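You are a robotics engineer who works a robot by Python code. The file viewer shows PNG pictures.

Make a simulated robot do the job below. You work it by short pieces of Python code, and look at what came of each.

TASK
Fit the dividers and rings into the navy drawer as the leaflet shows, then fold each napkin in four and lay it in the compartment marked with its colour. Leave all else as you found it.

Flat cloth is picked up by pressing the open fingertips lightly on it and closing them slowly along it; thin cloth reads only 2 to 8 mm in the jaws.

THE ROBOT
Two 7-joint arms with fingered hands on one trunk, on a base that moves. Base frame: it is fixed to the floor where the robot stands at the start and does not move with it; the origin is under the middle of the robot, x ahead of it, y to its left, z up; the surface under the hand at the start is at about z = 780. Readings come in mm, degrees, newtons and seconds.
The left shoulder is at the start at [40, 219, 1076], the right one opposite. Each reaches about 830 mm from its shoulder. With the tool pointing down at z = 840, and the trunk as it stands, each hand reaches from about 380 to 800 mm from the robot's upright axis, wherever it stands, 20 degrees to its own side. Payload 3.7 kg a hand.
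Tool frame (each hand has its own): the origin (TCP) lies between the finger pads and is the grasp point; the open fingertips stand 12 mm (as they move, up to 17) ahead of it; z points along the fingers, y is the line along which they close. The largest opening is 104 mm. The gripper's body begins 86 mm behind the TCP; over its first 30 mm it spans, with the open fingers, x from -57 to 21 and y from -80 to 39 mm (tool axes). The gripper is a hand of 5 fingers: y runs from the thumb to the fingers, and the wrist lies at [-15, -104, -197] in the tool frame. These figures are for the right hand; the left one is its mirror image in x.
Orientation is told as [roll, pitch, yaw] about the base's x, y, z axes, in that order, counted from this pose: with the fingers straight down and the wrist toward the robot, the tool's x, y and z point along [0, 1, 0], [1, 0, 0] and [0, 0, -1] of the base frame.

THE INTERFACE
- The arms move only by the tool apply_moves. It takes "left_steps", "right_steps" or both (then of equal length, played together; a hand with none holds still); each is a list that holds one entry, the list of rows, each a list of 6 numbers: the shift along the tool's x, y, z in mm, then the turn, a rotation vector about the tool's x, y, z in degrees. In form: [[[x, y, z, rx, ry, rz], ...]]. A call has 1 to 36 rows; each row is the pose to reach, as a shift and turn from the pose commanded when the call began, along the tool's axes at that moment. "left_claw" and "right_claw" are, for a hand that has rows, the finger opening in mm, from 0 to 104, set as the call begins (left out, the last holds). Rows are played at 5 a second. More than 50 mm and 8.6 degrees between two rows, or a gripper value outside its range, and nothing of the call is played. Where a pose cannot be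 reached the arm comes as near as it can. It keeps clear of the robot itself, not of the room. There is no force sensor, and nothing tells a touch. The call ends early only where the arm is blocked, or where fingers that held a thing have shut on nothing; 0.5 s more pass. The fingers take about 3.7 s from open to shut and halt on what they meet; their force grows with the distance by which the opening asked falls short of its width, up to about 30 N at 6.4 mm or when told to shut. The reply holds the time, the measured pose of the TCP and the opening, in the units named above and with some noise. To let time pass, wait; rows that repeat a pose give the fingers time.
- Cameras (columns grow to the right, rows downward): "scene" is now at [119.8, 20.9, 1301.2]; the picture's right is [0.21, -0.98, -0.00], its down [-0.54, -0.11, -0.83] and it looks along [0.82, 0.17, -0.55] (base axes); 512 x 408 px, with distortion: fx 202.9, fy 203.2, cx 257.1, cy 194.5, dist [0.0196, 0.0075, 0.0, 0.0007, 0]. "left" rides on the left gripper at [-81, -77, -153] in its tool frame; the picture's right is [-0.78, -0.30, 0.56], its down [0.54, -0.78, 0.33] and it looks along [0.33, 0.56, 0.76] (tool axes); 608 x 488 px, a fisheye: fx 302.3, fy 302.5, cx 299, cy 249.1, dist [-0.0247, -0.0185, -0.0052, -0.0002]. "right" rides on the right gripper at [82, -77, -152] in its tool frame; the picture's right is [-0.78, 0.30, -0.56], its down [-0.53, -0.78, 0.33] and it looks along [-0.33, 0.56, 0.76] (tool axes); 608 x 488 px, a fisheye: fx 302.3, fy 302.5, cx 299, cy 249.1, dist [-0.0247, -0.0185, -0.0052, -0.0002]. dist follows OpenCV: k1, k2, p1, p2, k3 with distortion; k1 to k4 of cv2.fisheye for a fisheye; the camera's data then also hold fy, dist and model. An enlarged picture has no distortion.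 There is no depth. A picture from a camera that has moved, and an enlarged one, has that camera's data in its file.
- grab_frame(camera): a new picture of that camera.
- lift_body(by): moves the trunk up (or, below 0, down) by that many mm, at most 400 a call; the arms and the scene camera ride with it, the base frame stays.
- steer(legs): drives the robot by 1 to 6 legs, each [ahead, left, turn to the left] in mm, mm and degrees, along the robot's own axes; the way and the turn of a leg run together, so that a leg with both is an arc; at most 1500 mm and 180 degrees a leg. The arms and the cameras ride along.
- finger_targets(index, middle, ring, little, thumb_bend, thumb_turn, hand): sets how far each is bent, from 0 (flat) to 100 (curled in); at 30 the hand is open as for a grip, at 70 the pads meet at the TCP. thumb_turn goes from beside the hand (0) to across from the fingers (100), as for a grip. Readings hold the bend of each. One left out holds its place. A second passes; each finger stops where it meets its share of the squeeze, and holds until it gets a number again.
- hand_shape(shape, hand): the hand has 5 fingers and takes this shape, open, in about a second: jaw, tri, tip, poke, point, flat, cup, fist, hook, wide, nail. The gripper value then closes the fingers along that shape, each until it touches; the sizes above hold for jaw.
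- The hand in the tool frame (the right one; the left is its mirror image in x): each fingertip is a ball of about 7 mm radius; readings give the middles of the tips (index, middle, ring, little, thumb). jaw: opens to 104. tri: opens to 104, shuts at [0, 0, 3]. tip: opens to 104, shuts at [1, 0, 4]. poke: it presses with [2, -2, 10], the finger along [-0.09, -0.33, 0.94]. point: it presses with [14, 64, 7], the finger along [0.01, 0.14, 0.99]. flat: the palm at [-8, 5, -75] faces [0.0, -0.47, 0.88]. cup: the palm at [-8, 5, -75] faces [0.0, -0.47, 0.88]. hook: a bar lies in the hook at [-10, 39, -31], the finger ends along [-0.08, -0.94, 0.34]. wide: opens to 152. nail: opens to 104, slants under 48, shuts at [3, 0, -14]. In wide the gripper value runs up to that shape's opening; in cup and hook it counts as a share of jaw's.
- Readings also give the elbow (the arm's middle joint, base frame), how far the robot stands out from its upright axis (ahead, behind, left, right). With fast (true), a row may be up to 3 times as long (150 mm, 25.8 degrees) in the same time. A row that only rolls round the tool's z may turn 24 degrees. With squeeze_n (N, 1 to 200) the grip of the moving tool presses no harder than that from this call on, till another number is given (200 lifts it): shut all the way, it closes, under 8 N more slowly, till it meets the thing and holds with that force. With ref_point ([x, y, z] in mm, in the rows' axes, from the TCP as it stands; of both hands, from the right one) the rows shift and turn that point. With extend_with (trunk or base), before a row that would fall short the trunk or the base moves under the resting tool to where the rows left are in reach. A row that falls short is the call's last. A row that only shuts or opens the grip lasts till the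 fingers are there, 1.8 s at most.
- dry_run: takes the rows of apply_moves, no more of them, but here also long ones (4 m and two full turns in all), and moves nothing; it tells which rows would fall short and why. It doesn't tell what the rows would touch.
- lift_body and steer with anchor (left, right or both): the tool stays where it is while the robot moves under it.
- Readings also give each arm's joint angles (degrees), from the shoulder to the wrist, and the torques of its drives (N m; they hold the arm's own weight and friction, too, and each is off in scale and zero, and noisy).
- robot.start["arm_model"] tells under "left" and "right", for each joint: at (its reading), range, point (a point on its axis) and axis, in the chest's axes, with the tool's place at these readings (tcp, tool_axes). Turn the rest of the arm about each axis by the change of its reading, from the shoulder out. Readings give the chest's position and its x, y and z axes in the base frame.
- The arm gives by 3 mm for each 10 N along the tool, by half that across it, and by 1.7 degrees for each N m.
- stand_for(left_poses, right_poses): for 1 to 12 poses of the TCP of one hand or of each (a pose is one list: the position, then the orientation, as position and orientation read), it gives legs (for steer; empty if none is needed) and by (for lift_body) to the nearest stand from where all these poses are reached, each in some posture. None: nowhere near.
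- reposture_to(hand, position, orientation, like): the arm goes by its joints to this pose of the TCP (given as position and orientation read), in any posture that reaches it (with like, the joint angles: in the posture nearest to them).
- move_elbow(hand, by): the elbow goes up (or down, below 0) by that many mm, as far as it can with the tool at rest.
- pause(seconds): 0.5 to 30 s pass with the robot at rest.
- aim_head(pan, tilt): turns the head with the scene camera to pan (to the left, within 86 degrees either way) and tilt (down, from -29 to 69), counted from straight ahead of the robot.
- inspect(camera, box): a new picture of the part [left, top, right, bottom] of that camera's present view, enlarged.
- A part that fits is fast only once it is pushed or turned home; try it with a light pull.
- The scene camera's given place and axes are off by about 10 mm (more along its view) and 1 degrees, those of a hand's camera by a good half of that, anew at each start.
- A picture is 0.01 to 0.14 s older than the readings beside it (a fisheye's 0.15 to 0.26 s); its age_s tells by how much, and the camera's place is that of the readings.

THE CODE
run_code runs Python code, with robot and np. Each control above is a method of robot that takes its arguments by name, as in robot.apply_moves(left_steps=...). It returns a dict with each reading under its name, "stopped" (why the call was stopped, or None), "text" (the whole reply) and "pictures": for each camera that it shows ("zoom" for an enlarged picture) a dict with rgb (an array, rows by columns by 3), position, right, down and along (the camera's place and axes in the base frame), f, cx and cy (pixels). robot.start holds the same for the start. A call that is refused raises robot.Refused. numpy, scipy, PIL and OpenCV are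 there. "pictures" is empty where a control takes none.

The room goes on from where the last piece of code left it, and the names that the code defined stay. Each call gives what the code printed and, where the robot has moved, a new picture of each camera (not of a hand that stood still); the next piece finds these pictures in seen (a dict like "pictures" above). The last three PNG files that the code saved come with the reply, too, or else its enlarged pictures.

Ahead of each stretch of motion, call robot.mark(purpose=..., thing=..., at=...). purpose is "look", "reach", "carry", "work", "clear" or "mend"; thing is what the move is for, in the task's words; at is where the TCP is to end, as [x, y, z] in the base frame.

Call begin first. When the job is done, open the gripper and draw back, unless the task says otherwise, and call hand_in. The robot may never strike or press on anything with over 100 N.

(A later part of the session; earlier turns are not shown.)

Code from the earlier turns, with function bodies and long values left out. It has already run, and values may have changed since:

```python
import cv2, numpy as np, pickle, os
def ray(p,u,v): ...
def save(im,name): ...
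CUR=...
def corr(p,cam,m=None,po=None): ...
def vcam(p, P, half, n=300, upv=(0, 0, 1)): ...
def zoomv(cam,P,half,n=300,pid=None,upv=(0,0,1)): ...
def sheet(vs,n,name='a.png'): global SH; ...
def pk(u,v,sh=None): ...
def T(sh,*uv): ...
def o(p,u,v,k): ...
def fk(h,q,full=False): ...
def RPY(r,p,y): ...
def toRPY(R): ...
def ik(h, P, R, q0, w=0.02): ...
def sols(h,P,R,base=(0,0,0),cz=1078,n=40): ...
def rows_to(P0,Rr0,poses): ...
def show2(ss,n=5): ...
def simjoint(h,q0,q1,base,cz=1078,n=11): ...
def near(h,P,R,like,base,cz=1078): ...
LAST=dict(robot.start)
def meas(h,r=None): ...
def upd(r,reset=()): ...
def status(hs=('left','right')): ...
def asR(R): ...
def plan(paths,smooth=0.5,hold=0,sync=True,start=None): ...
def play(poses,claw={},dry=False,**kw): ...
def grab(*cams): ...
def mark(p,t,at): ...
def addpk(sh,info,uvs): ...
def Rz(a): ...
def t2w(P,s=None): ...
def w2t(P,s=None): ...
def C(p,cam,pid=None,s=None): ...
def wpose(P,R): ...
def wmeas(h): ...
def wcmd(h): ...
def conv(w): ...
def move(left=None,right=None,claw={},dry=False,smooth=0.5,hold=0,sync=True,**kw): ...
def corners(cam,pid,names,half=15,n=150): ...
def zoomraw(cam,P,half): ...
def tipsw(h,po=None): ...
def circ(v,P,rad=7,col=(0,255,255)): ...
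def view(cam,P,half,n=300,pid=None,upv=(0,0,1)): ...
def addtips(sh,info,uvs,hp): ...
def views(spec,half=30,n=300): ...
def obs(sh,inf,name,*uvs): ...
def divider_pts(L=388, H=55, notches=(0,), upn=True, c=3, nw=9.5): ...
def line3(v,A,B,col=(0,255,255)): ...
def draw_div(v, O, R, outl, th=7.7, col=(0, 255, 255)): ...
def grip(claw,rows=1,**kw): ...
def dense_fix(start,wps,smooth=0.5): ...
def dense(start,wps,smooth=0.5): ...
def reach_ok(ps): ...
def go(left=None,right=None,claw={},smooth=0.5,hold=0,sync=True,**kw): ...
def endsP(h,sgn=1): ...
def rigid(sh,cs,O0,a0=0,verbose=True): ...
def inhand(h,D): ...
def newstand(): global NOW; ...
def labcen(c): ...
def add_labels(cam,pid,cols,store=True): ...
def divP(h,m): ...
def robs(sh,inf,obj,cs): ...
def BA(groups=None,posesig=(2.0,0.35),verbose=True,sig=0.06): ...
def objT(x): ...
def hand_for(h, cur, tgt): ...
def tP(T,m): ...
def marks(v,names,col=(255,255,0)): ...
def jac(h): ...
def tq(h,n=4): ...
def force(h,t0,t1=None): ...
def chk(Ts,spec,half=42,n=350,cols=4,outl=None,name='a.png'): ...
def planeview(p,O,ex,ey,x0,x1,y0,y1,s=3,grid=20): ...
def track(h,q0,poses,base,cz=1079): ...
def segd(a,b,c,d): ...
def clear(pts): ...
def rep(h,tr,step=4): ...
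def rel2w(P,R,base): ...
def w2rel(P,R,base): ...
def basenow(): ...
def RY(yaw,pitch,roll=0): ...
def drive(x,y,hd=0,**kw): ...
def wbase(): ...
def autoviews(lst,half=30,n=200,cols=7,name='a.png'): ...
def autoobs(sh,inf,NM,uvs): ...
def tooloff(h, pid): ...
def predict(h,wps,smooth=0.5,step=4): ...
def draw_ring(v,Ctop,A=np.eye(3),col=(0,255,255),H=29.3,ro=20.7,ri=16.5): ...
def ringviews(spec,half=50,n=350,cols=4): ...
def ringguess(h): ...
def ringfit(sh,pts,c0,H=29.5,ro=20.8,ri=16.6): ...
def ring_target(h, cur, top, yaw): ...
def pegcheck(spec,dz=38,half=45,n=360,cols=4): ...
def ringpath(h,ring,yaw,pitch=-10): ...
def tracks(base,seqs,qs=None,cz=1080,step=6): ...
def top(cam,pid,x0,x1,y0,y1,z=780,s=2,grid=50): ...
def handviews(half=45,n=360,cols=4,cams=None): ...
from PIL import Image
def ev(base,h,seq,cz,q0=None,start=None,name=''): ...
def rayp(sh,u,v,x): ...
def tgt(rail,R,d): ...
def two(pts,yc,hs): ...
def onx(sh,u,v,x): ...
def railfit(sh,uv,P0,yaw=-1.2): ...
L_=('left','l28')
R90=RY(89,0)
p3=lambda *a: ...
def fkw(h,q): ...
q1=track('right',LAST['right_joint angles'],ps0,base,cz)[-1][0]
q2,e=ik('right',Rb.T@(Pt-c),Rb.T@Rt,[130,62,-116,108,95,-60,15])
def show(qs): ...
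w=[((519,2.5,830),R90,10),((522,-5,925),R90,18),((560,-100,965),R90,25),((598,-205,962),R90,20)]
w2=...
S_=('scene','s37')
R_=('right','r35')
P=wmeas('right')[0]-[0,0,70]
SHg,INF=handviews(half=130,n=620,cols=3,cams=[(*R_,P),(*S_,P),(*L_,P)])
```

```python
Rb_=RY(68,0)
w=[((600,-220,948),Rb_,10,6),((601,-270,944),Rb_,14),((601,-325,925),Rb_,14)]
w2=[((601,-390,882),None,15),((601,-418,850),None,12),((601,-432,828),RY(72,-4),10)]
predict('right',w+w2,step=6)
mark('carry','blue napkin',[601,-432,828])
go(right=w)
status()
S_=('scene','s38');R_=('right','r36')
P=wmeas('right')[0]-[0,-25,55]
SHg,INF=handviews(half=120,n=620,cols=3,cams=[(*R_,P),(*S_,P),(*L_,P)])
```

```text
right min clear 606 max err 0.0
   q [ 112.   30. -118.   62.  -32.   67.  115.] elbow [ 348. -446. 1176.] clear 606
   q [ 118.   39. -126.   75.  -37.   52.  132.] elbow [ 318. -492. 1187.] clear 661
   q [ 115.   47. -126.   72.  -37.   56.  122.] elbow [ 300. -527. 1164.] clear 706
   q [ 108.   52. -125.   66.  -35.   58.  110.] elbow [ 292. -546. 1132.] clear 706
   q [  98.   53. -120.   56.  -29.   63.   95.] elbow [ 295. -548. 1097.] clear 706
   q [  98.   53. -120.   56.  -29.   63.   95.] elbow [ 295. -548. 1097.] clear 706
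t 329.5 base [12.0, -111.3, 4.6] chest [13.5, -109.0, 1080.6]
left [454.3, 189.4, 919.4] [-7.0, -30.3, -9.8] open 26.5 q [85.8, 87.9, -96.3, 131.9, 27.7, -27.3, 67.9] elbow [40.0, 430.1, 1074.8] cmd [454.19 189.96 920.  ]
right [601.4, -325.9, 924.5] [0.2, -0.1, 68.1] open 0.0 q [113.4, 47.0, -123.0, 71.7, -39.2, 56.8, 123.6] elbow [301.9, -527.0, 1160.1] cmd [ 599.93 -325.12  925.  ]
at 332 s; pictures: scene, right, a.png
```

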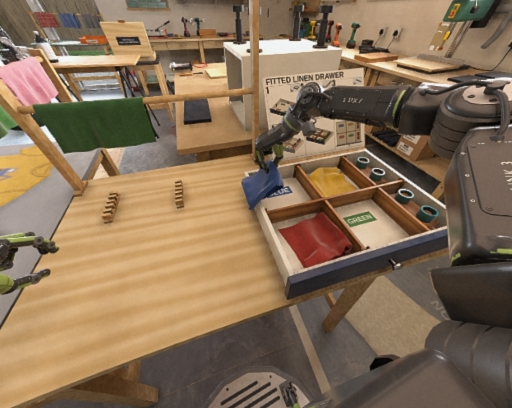

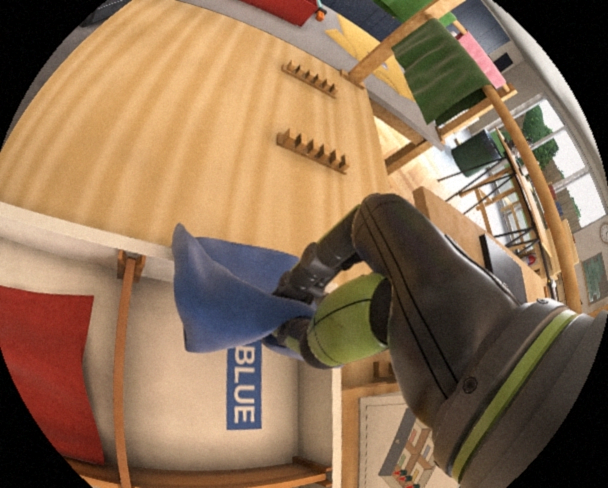

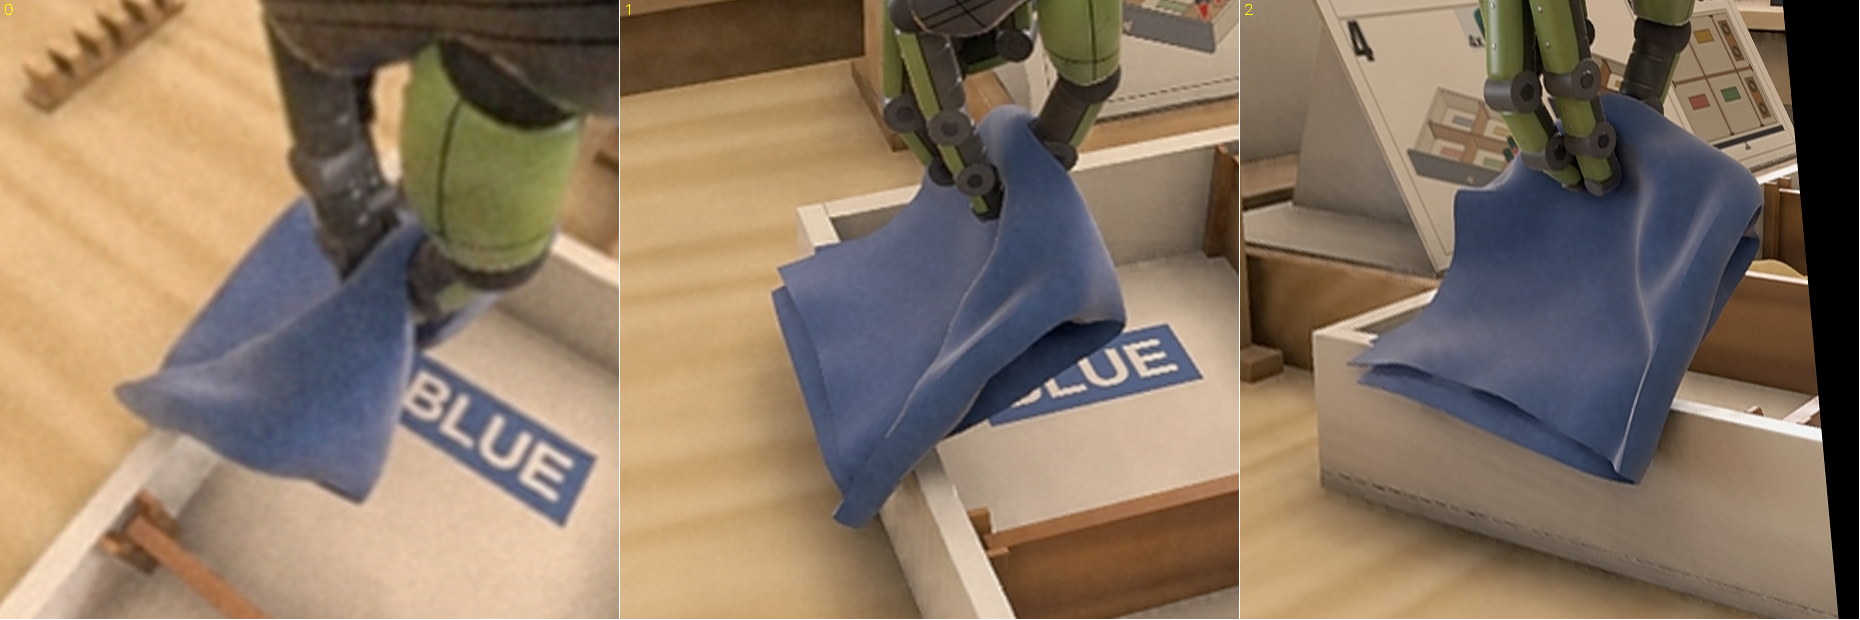

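```python
print('spine near',T(SHg,(360,500),(1122,325),(1758,240)))
print('top crease corner',T(SHg,(117,390),(840,522),(1635,483)))
print('top free',T(SHg,(779,268),(1348,362)),T(SHg,(772,292),(1356,383)))
def ony(sh,u,v,y):
    o,d=ray(*pk(u,v,sh));return o+d*(y-o[1])/d[1]
print('bottom crease at wall',ony(SHg,945,440,-276),ony(SHg,945,440,-284))
vs,inf=views([(*S_,(590,-300,870)),(*R_,(590,-300,870))],half=90,n=800)
for v in vs: v['rgb']=np.clip(255*(v['rgb']/255.)**0.55,0,255).astype(np.uint8)
SH2=sheet(vs,2,'b.png')
```

```text
spine near (array([ 544.55, -356.09,  893.91]), [2.2, 1.8, 2.7])
top crease corner (array([ 537.41, -245.29,  833.81]), [3.7, 1.8, 5.3])
top free (array([ 670.14, -257.96,  848.95]), [1.3, 1.3]) (array([ 661.87, -252.53,  843.55]), [1.6, 1.6])
bottom crease at wall [ 514.46 -276.    888.34] [ 536.91 -284.    865.15]
at 332 s; pictures: b.png
```

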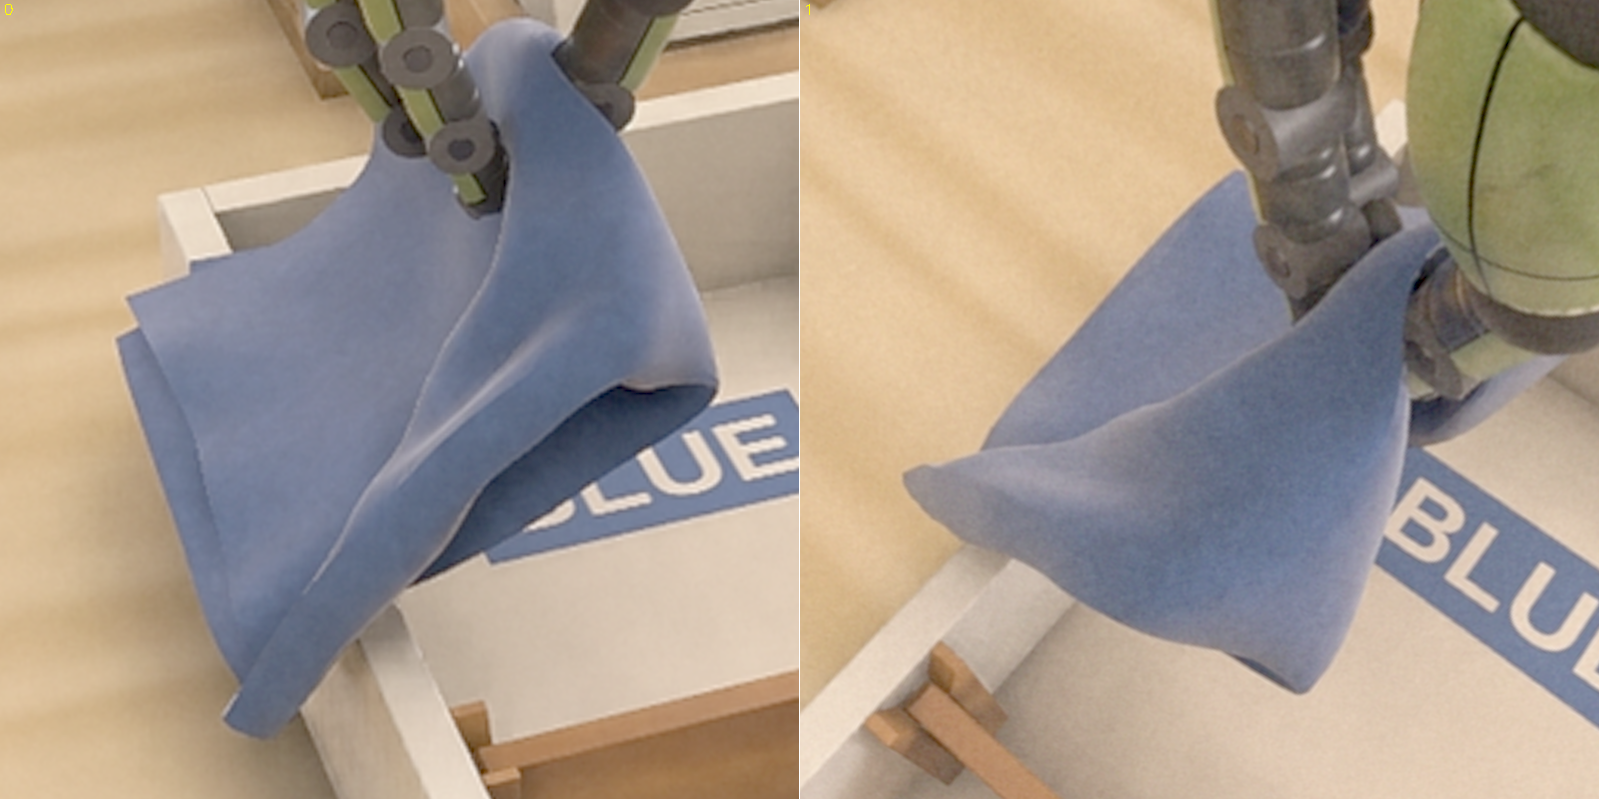

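```python
go(right=[((601,-382,882),Rb_,14),((601,-408,850),Rb_,11),((601,-420,836),RY(70,-3),7)])
status()
S_=('scene','s39');R_=('right','r37')
P=np.array([600,-385,815.])
SHg,INF=handviews(half=125,n=760,cols=2,cams=[(*R_,P),(*S_,P)])
save(top(*R_,480,720,-500,-260,z=790,s=3,grid=20),'b.png')
```

```text
t 336.0 base [12.0, -111.3, 4.6] chest [13.5, -109.2, 1080.6]
left [454.7, 189.1, 919.2] [-7.0, -30.3, -9.8] open 26.5 q [85.7, 87.9, -96.4, 131.9, 27.7, -27.3, 67.9] elbow [40.1, 430.1, 1073.9] cmd [454.19 189.96 920.  ]
right [601.0, -420.8, 835.2] [0.1, -3.0, 69.9] open 0.0 q [98.3, 53.4, -118.0, 59.6, -33.6, 60.6, 101.2] elbow [292.0, -551.0, 1099.1] cmd [ 599.89 -420.12  836.  ]
at 338 s; pictures: scene, right, a.png, b.png
```

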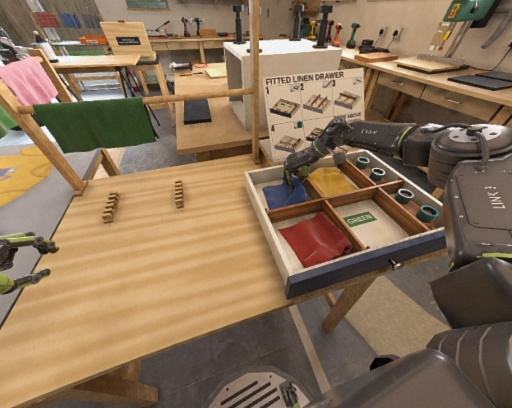

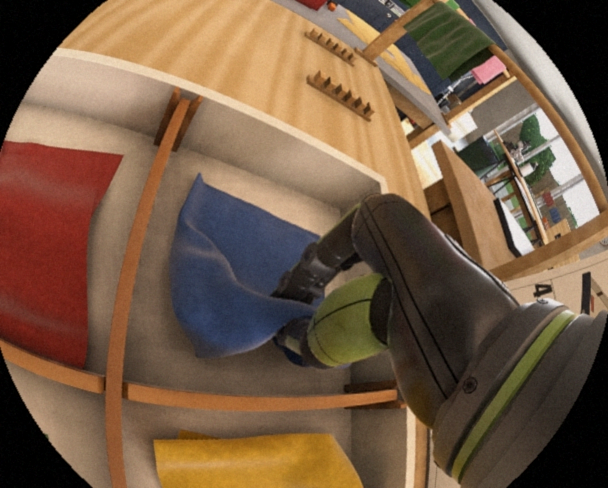

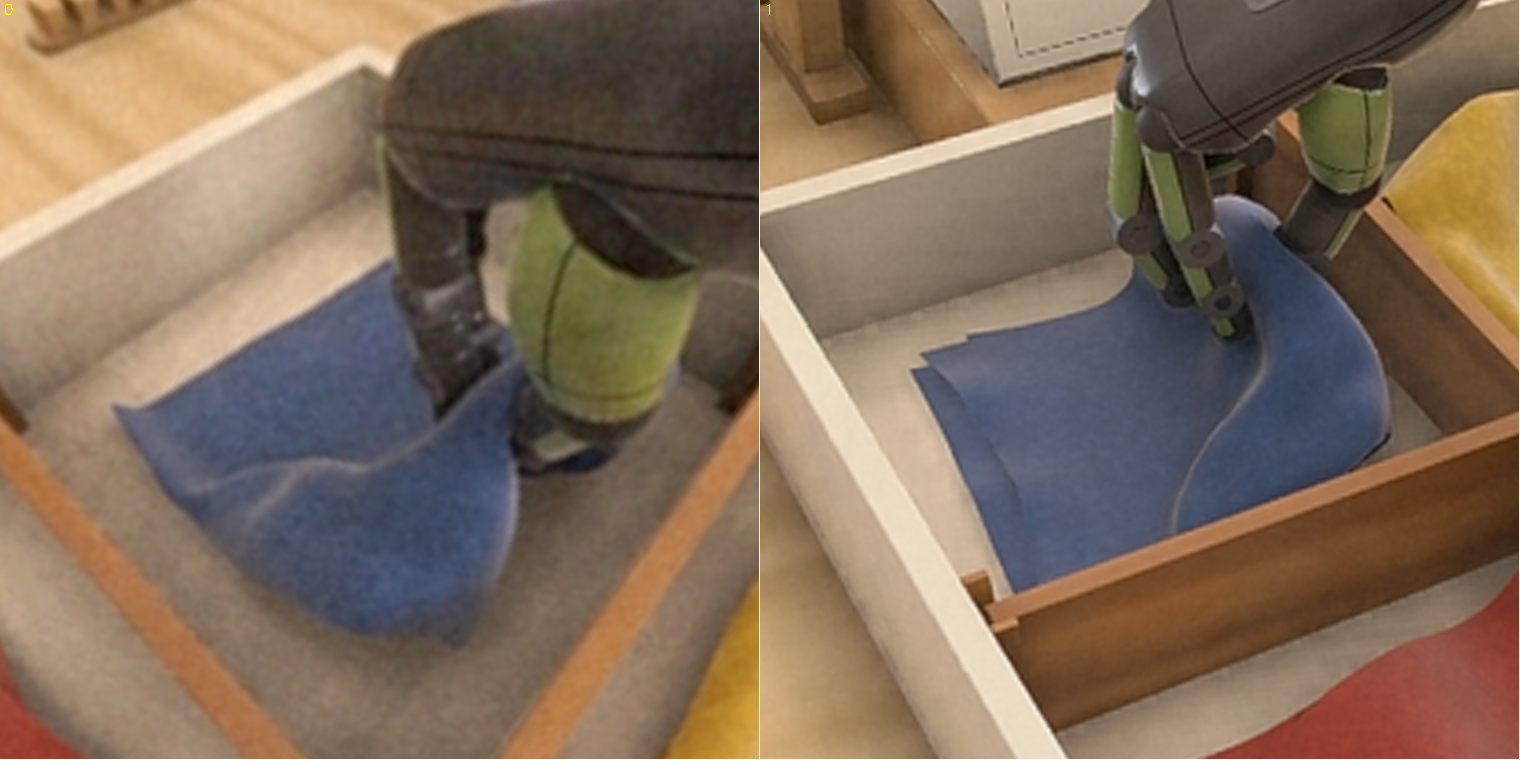

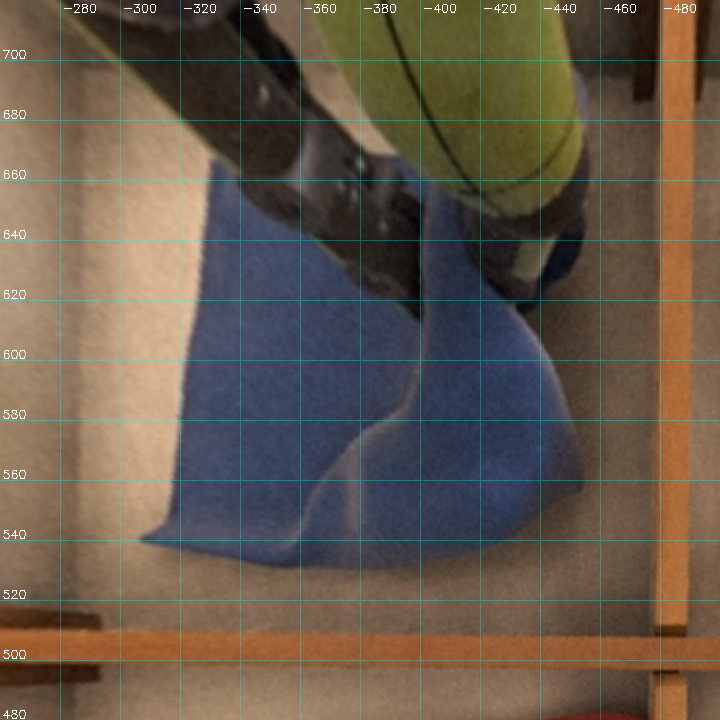

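```python
mark('clear','blue napkin',[590,-430,925])
Rr=RY(70,-3)
go(right=[((601,-423,830),Rr,4),((601,-423,830),Rr,-2),((601,-428,850),Rr,8),((600,-440,875),Rr,12),((590,-430,925),RY(70,-5),20)],claw={'right':28})
status()
S_=('scene','s40');R_=('right','r38')
SHg,INF=handviews(half=125,n=760,cols=2,cams=[(*R_,P),(*S_,P)])
save(top(*R_,480,720,-500,-260,z=792,s=3,grid=20),'b.png')
```

```text
t 341.3 base [12.0, -111.3, 4.6] chest [13.5, -109.2, 1080.6]
left [454.6, 189.1, 919.2] [-7.0, -30.3, -9.8] open 26.5 q [85.7, 87.9, -96.4, 131.9, 27.7, -27.3, 67.9] elbow [40.1, 430.1, 1073.9] cmd [454.19 189.96 920.  ]
right [589.9, -430.0, 923.8] [0.0, -4.7, 69.9] open 29.9 q [108.9, 57.4, -116.7, 63.2, -36.8, 68.2, 108.0] elbow [270.0, -566.8, 1131.1] cmd [ 588.88 -430.11  925.  ]
at 341 s; pictures: scene, right, a.png, b.png
```

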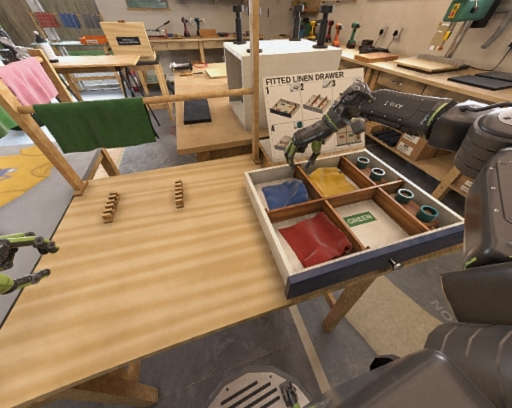

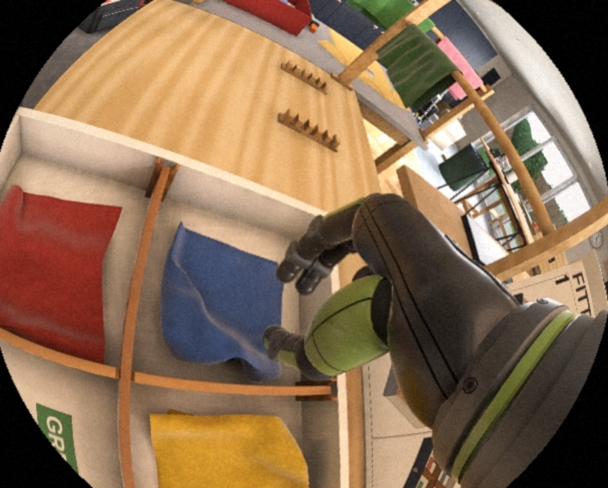

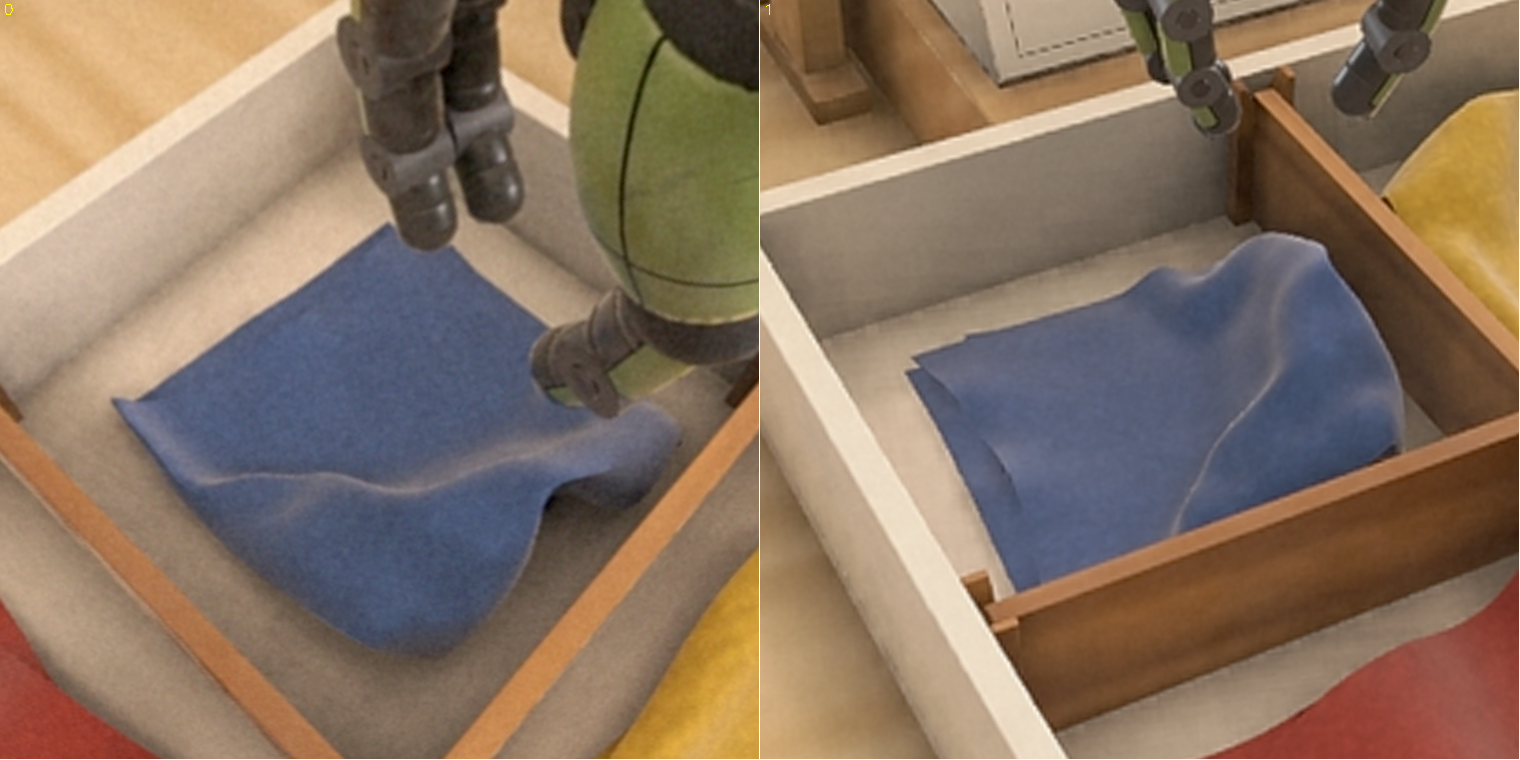

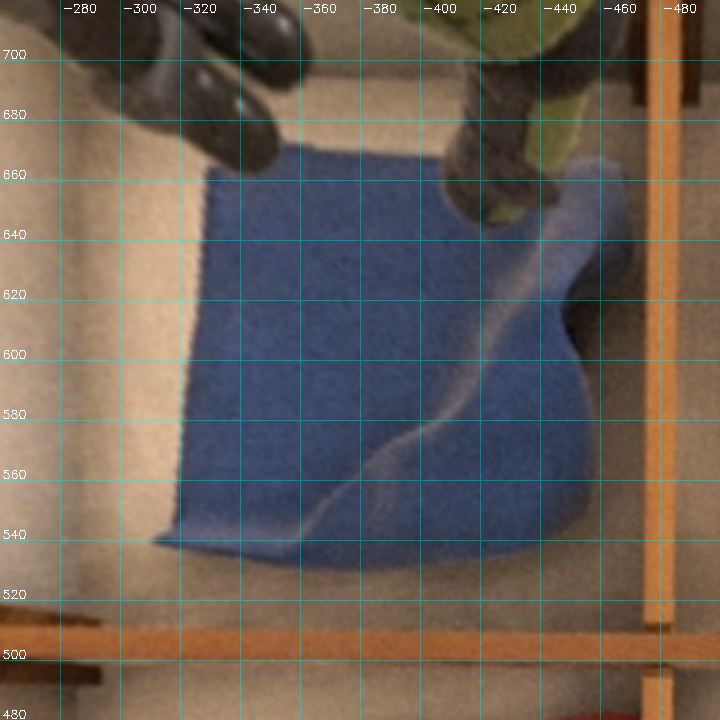

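```python
for nm,*uv in (('ridge',(400,490),(1272,378)),('ridge2',(320,475),(1215,438)),('spine mid',(553,492),(1325,252)),('spine far',(678,432),(1262,235)),('spine near',(470,630),(1402,440))):
    print(nm,T(SHg,*uv))
vs,inf=views([(*S_,(590,-420,810)),(*R_,(570,-430,810)),(*S_,(660,-350,795)),(*R_,(650,-440,805))],half=70,n=640)
for v in vs: v['rgb']=np.clip(255*(v['rgb']/255.)**0.6,0,255).astype(np.uint8)
SH2=sheet(vs,2,'b.png')
```

```text
ridge (array([ 572.21, -418.47,  824.11]), [0.1, 0.1])
ridge2 (array([ 563.12, -393.63,  815.03]), [0.9, 0.9])
spine mid (array([ 595.4 , -453.61,  844.92]), [2.5, 2.5])
spine far (array([ 657.82, -466.39,  804.99]), [1.6, 1.6])
spine near (array([ 559.68, -459.22,  791.7 ]), [3.9, 3.9])
at 341 s; pictures: b.png
```

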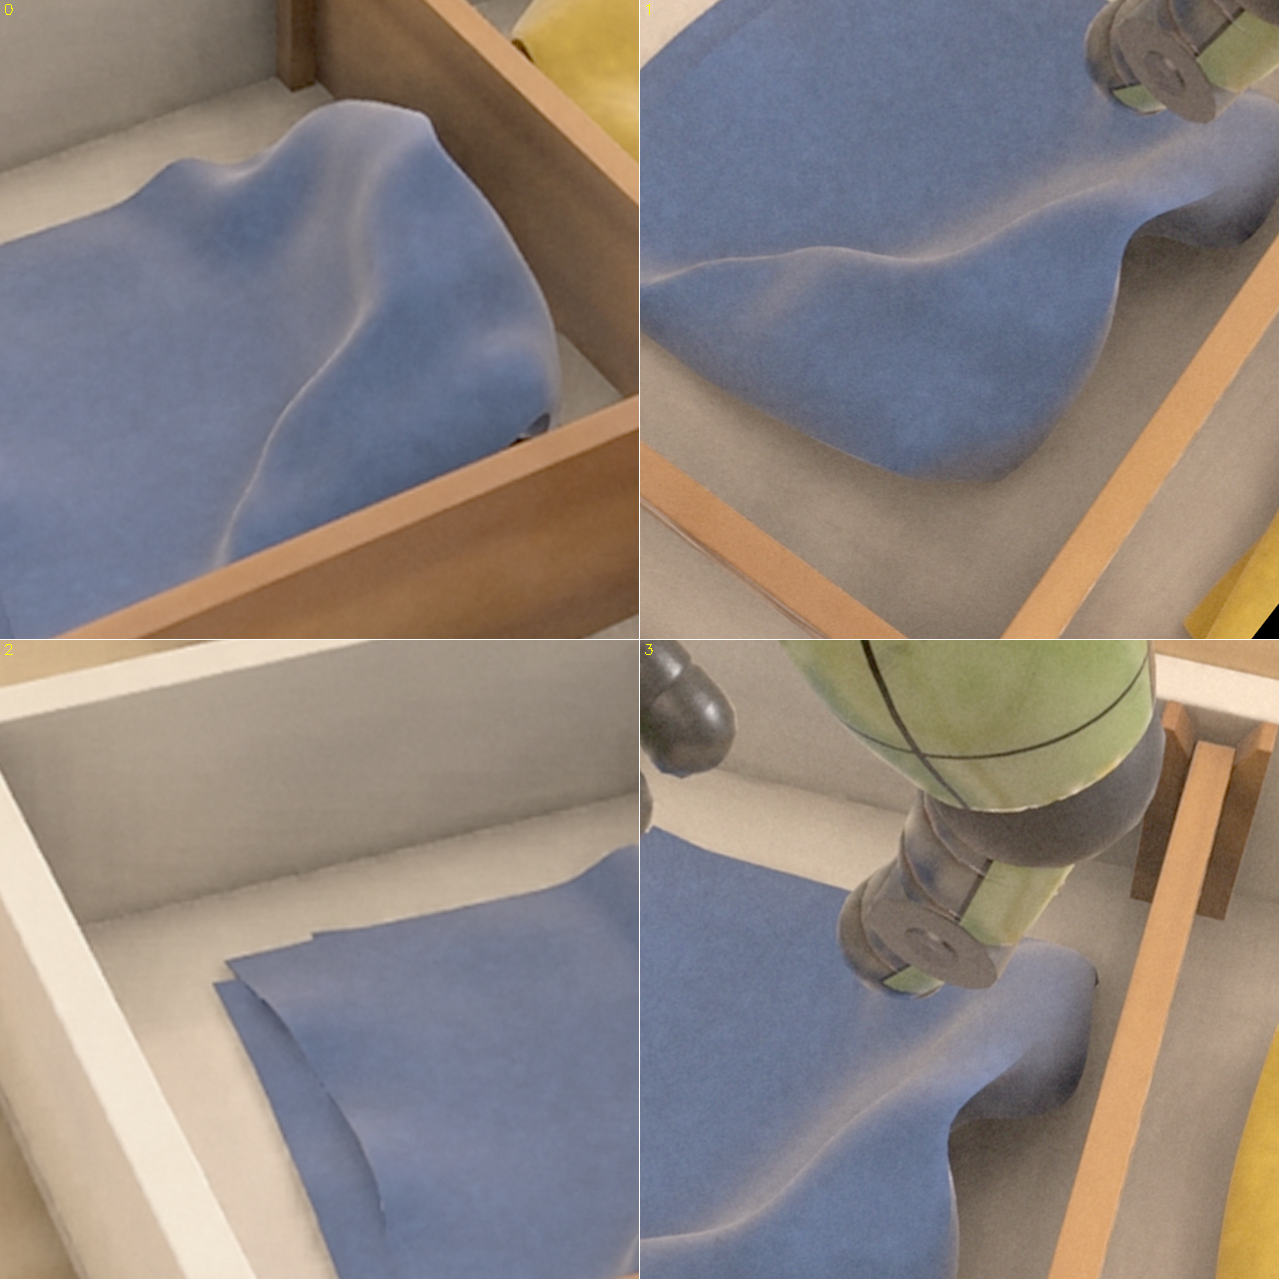

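```python
for yaw in (0,10,20):
    Rs=RY(yaw,0,-6)
    w=[((603,-443,890),Rs,15,8),((603,-443,801),Rs,10),((593,-443,801),Rs,3)]
    predict('right',w,step=40)
    print(yaw,reach_ok(plan({'right':conv(w)})))
```

```text
right min clear 707 max err 80.7
   q [ 109.   58. -117.   64.  -37.   67.  110.] elbow [ 267. -569. 1131.] clear 707
   q [ 108.   58. -138.   75.  -55.   27.  168.] elbow [ 266. -572. 1120.] clear 707
right hand would fall short: row 11, 12, 13, 14, 15, 16, 17, 18, 19, 20, 21, 22, 23 (row 11: joint 5, 7 at its end (1 is at the shoulder); short by 8.0 mm and 2.0 degrees; another posture of the arm reaches the last pose; with extend_with the robot looks for a place from which the rows are in reach)
right fingertips at the last pose, as now bent (base frame): [[614.0, -436.0, 795.0], [614.0, -452.0, 797.0], [586.0, -462.0, 858.0], [585.0, -472.0, 866.0], [571.0, -443.0, 797.0]]
0 False
right min clear 707 max err 56.6
   q [ 109.   58. -117.   64.  -37.   67.  110.] elbow [ 267. -569. 1131.] clear 707
   q [ 109.   59. -137.   79.  -60.   27.  167.] elbow [ 261. -575. 1122.] clear 707
10 True
right min clear 707 max err 31.3
   q [ 109.   58. -117.   64.  -37.   67.  110.] elbow [ 267. -569. 1131.] clear 707
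   q [ 111.   60. -138.   82.  -66.   26.  166.] elbow [ 257. -578. 1126.] clear 707
20 True
at 341 s; pictures: scene
```

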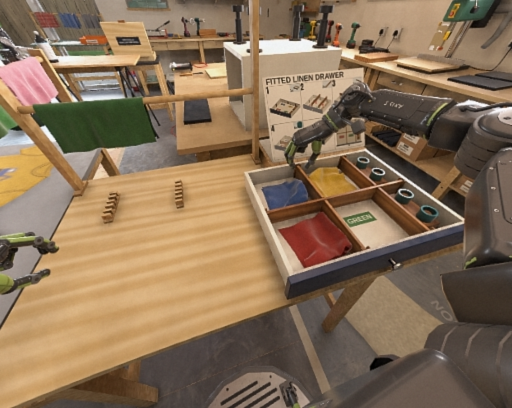

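```python
Rs=RY(13,0,-4)
w=[((602,-440,885),Rs,15,8),((603,-440,850),Rs,12),((603,-440,812),Rs,9)]
print(reach_ok(plan({'right':conv(w+[((603,-440,801),Rs,4),((593,-440,801),Rs,3),((593,-440,900),Rs,20)])})))
mark('mend','blue napkin',[603,-440,802])
go(right=w,claw={'right':66},squeeze_n=8)
status();print(tipsw('right'))
TQ={'right':np.array(LAST['right_joint torques'])}
S_=('scene','s41');R_=('right','r39')
P=np.array([600,-430,815.])
SHg,INF=handviews(half=110,n=760,cols=2,cams=[(*R_,P),(*S_,P)])
```

```text
True
STOPPED: stopped in row 9 (right hand): the arm was blocked; the commanded pose is now the measured one
t: 345.7
left_position: [453.6, 189.9, 919.1]
left_orientation: [-7.1, -30.3, -9.8]
left_opening: 26.5
left_shape: tri
left_bend: [60.0, 60.0, 95.0, 96.0, 60.0, 100.0]
left_fingertips: [[-9.1, 20.1, 3.7], [9.0, 20.5, 4.0], [25.7, -6.5, -56.3], [36.5, -8.0, -61.5], [-0.6, -20.9, 3.4]]
left_joint angles: [86.2, 87.9, -96.8, 131.9, 27.8, -27.3, 67.9]
left_joint torques: [7.78, 2.02, 6.82, 0.18, -0.32, 0.46, 0.06]
left_elbow: [40.1, 430.1, 1073.9]
right_position: [601.4, -440.1, 893.5]
right_orientation: [-3.6, -0.9, 20.9]
right_opening: 63.9
right_shape: tri
right_bend: [45.0, 45.0, 95.0, 96.0, 4
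t 345.7 base [11.9, -111.2, 4.6] chest [12.8, -108.5, 1080.7]
left [453.6, 189.9, 919.1] [-7.1, -30.3, -9.8] open 26.5 q [86.2, 87.9, -96.8, 131.9, 27.8, -27.3, 67.9] elbow [40.1, 430.1, 1073.9] cmd [454.19 189.96 920.  ]
right [601.4, -440.1, 893.5] [-3.6, -0.9, 20.9] open 63.9 q [43.7, 43.9, -10.5, 90.1, -128.7, 88.1, 172.5] elbow [261.8, -527.1, 925.1] cmd [ 601.4 -440.1  893.5]
[[ 637.17 -418.13  889.62]
 [ 642.7  -433.46  890.24]
 [ 603.   -463.03  949.86]
 [ 605.28 -473.53  957.82]
 [ 564.21 -454.46  890.74]]
at 346 s; pictures: scene, right, a.png
```

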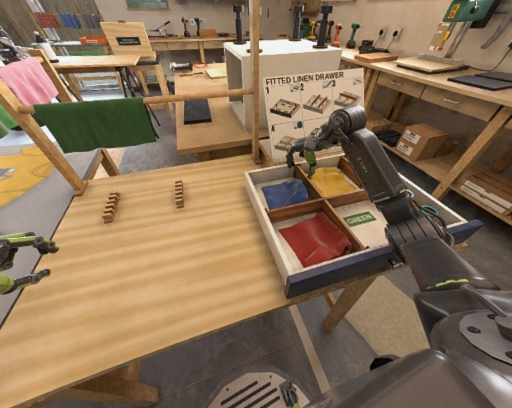

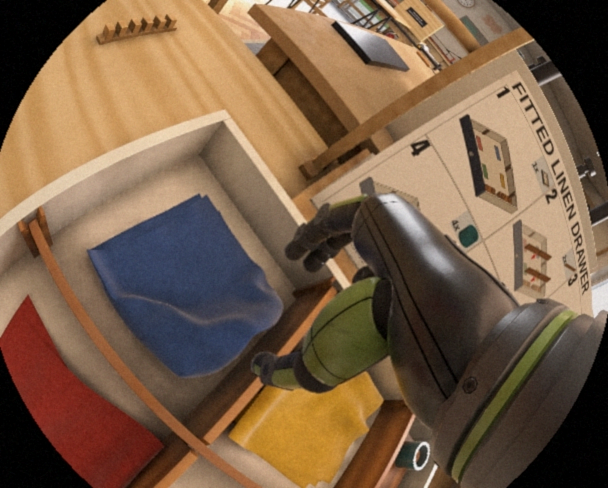

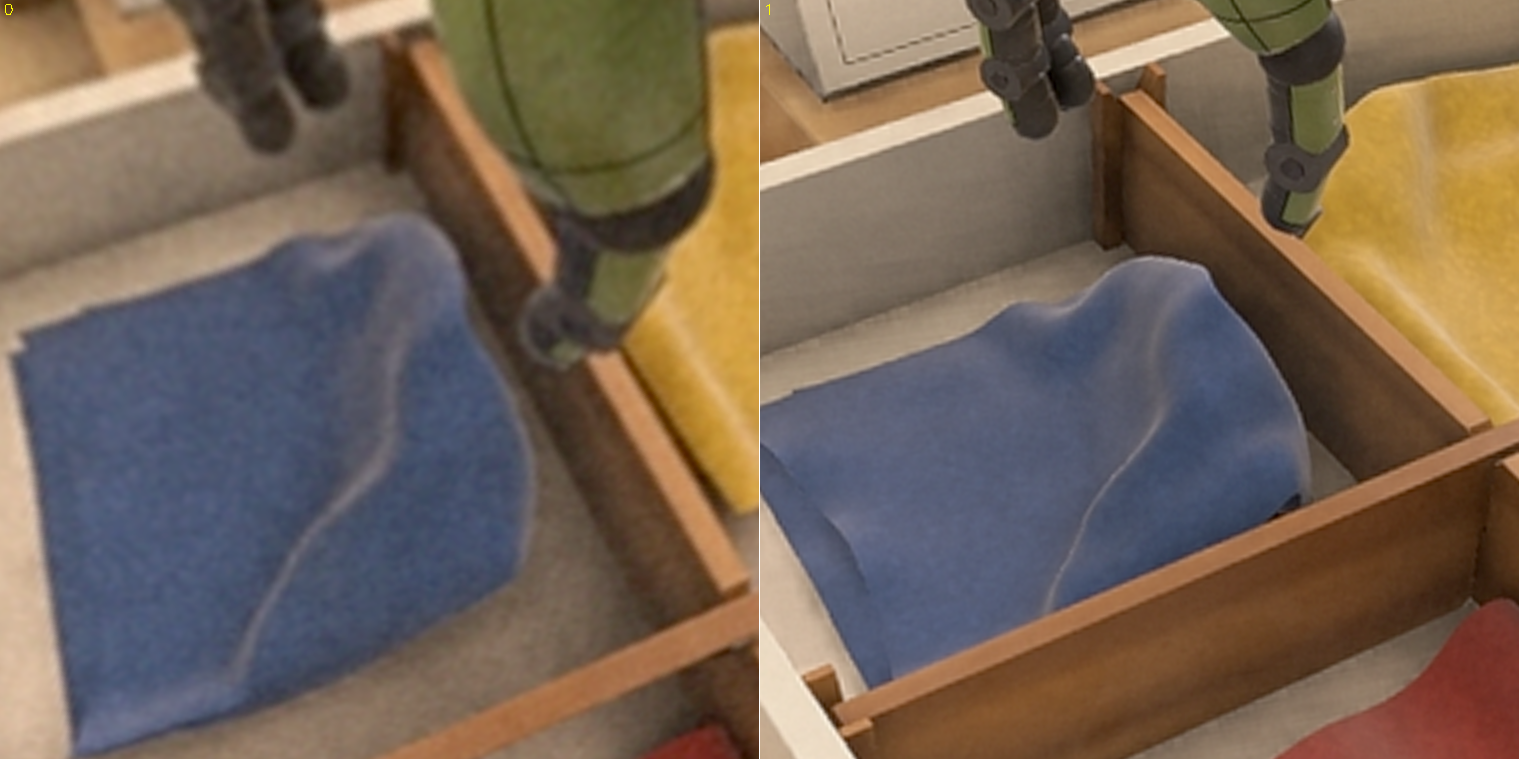

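```python
print(LAST['text'][:2500] if 'text' in LAST else '')
grab('scene','right','left')
a=top(*S_,240,760,-830,-240,z=849,s=2,grid=50)
save(a,'b.png')
z=zoomraw('left',(280,-530,880),(150,150,120));save(np.array(Image.fromarray(z['rgb']).resize((z['rgb'].shape[1]*2,z['rgb'].shape[0]*2))),'a.png')
```

```text
t: 345.7
left_position: [453.6, 189.9, 919.1]
left_orientation: [-7.1, -30.3, -9.8]
left_opening: 26.5
left_shape: tri
left_bend: [60.0, 60.0, 95.0, 96.0, 60.0, 100.0]
left_fingertips: [[-9.1, 20.1, 3.7], [9.0, 20.5, 4.0], [25.7, -6.5, -56.3], [36.5, -8.0, -61.5], [-0.6, -20.9, 3.4]]
left_joint angles: [86.2, 87.9, -96.8, 131.9, 27.8, -27.3, 67.9]
left_joint torques: [7.78, 2.02, 6.82, 0.18, -0.32, 0.46, 0.06]
left_elbow: [40.1, 430.1, 1073.9]
right_position: [601.4, -440.1, 893.5]
right_orientation: [-3.6, -0.9, 20.9]
right_opening: 63.9
right_shape: tri
right_bend: [45.0, 45.0, 95.0, 96.0, 47.0, 99.0]
right_fingertips: [[8.3, 40.1, 4.0], [-8.0, 39.8, 4.4], [-25.2, -6.9, -55.0], [-36.3, -8.4, -62.3], [0.3, -41.0, 2.1]]
right_joint angles: [43.7, 43.9, -10.5, 90.1, -128.7, 88.1, 172.5]
right_joint torques: [13.33, 6.53, 4.32, 4.34, -0.17, -0.78, -0.14]
right_elbow: [261.8, -527.1, 925.1]
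right joints allow a turn about the tool's z of: [20.0, -90.0]
trunk travel left (down, up): [-316.0, 155.0]
robot x, y, heading: [11.9, -111.2, 4.6]
stands out: [630.0, 390.0, 600.0, 510.0]
chest position: [12.8, -108.5, 1080.7]
chest axes: [[0.9967, 0.0815, 0.0], [-0.0815, 0.9967, -0.0007], [0.0, 0.0007, 1.0]]
head pan, tilt: [-22.0, 41.9]
stopped in row 9 (right hand): the arm was blocked; the commanded pose is now the measured one
at 346 s; pictures: b.png, a.png
```

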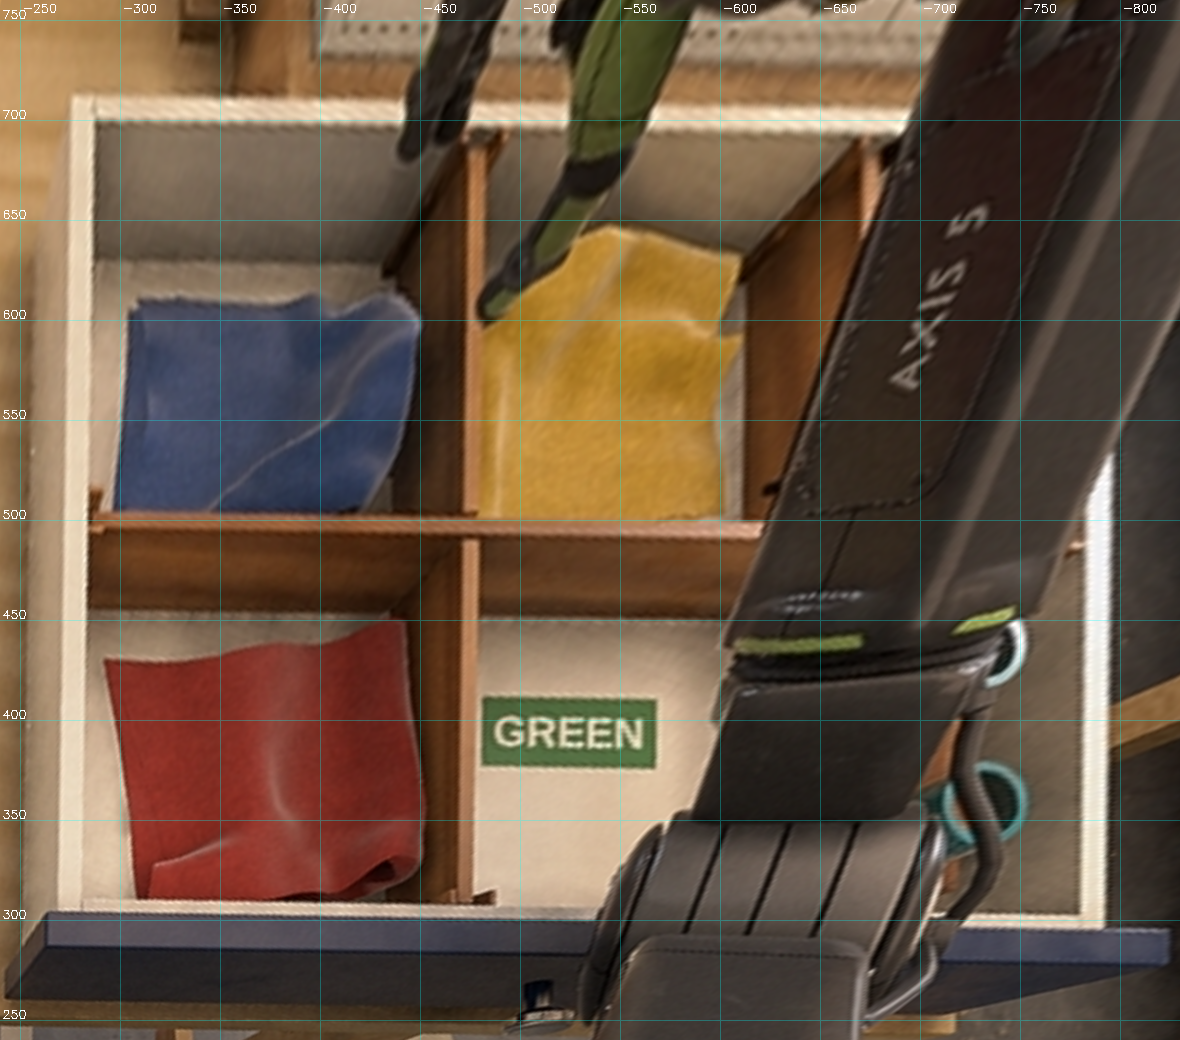

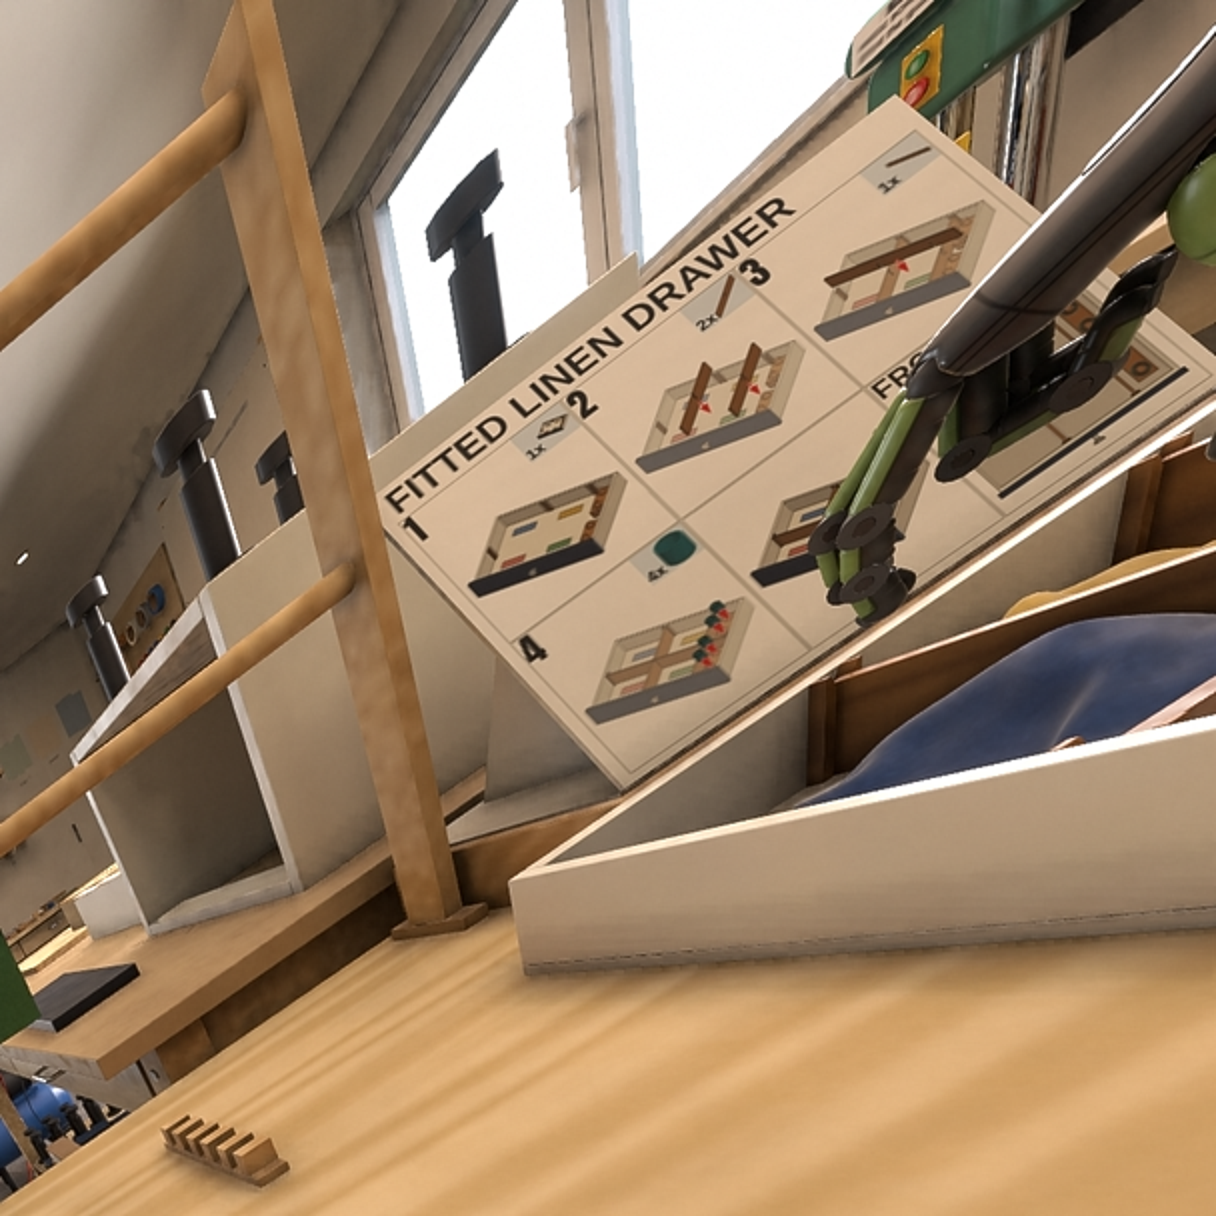

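```python
mark('mend','blue napkin',[601,-440,993])
upd(robot.lift_body(by=100),('left','right'))
upd(robot.aim_head(pan=10,tilt=32))
status()
S_=('scene','s42');L_=('left','l29');R_=('right','r40')
grab('scene','left','right')
pts=[(887,285,1068),(882,5,1068),(873,275,936),(879,5,930)]
vs,inf=views([(*S_,p) for p in pts]+[(*L_,p) for p in pts],half=50,n=400)
for v in vs: v['rgb']=np.clip(255*(v['rgb']/255.)**0.7,0,255).astype(np.uint8)
SHg=sheet(vs,4)
print([np.round(C(CUR[c],c,p)['position']) for c,p in (L_,S_,R_)])
```

```text
t 348.8 base [12.0, -111.3, 4.6] chest [13.7, -109.0, 1180.4]
left [454.7, 189.5, 1019.5] [-7.0, -30.3, -9.8] open 26.5 q [89.2, 87.9, -99.7, 131.9, 27.9, -27.3, 67.9] elbow [40.1, 430.0, 1175.1] cmd [ 454.5  189.5 1018.8]
right [601.9, -440.3, 993.9] [-3.6, -0.8, 21.2] open 63.9 q [43.9, 43.8, -10.5, 90.1, -128.6, 88.4, 172.2] elbow [262.0, -526.0, 1026.1] cmd [ 601.9 -440.2  993.5]
[array([ 304.,  155., 1125.]), array([ 135.,  -83., 1406.]), array([ 500., -388., 1145.])]
at 349 s; pictures: scene, right, left, a.png
```

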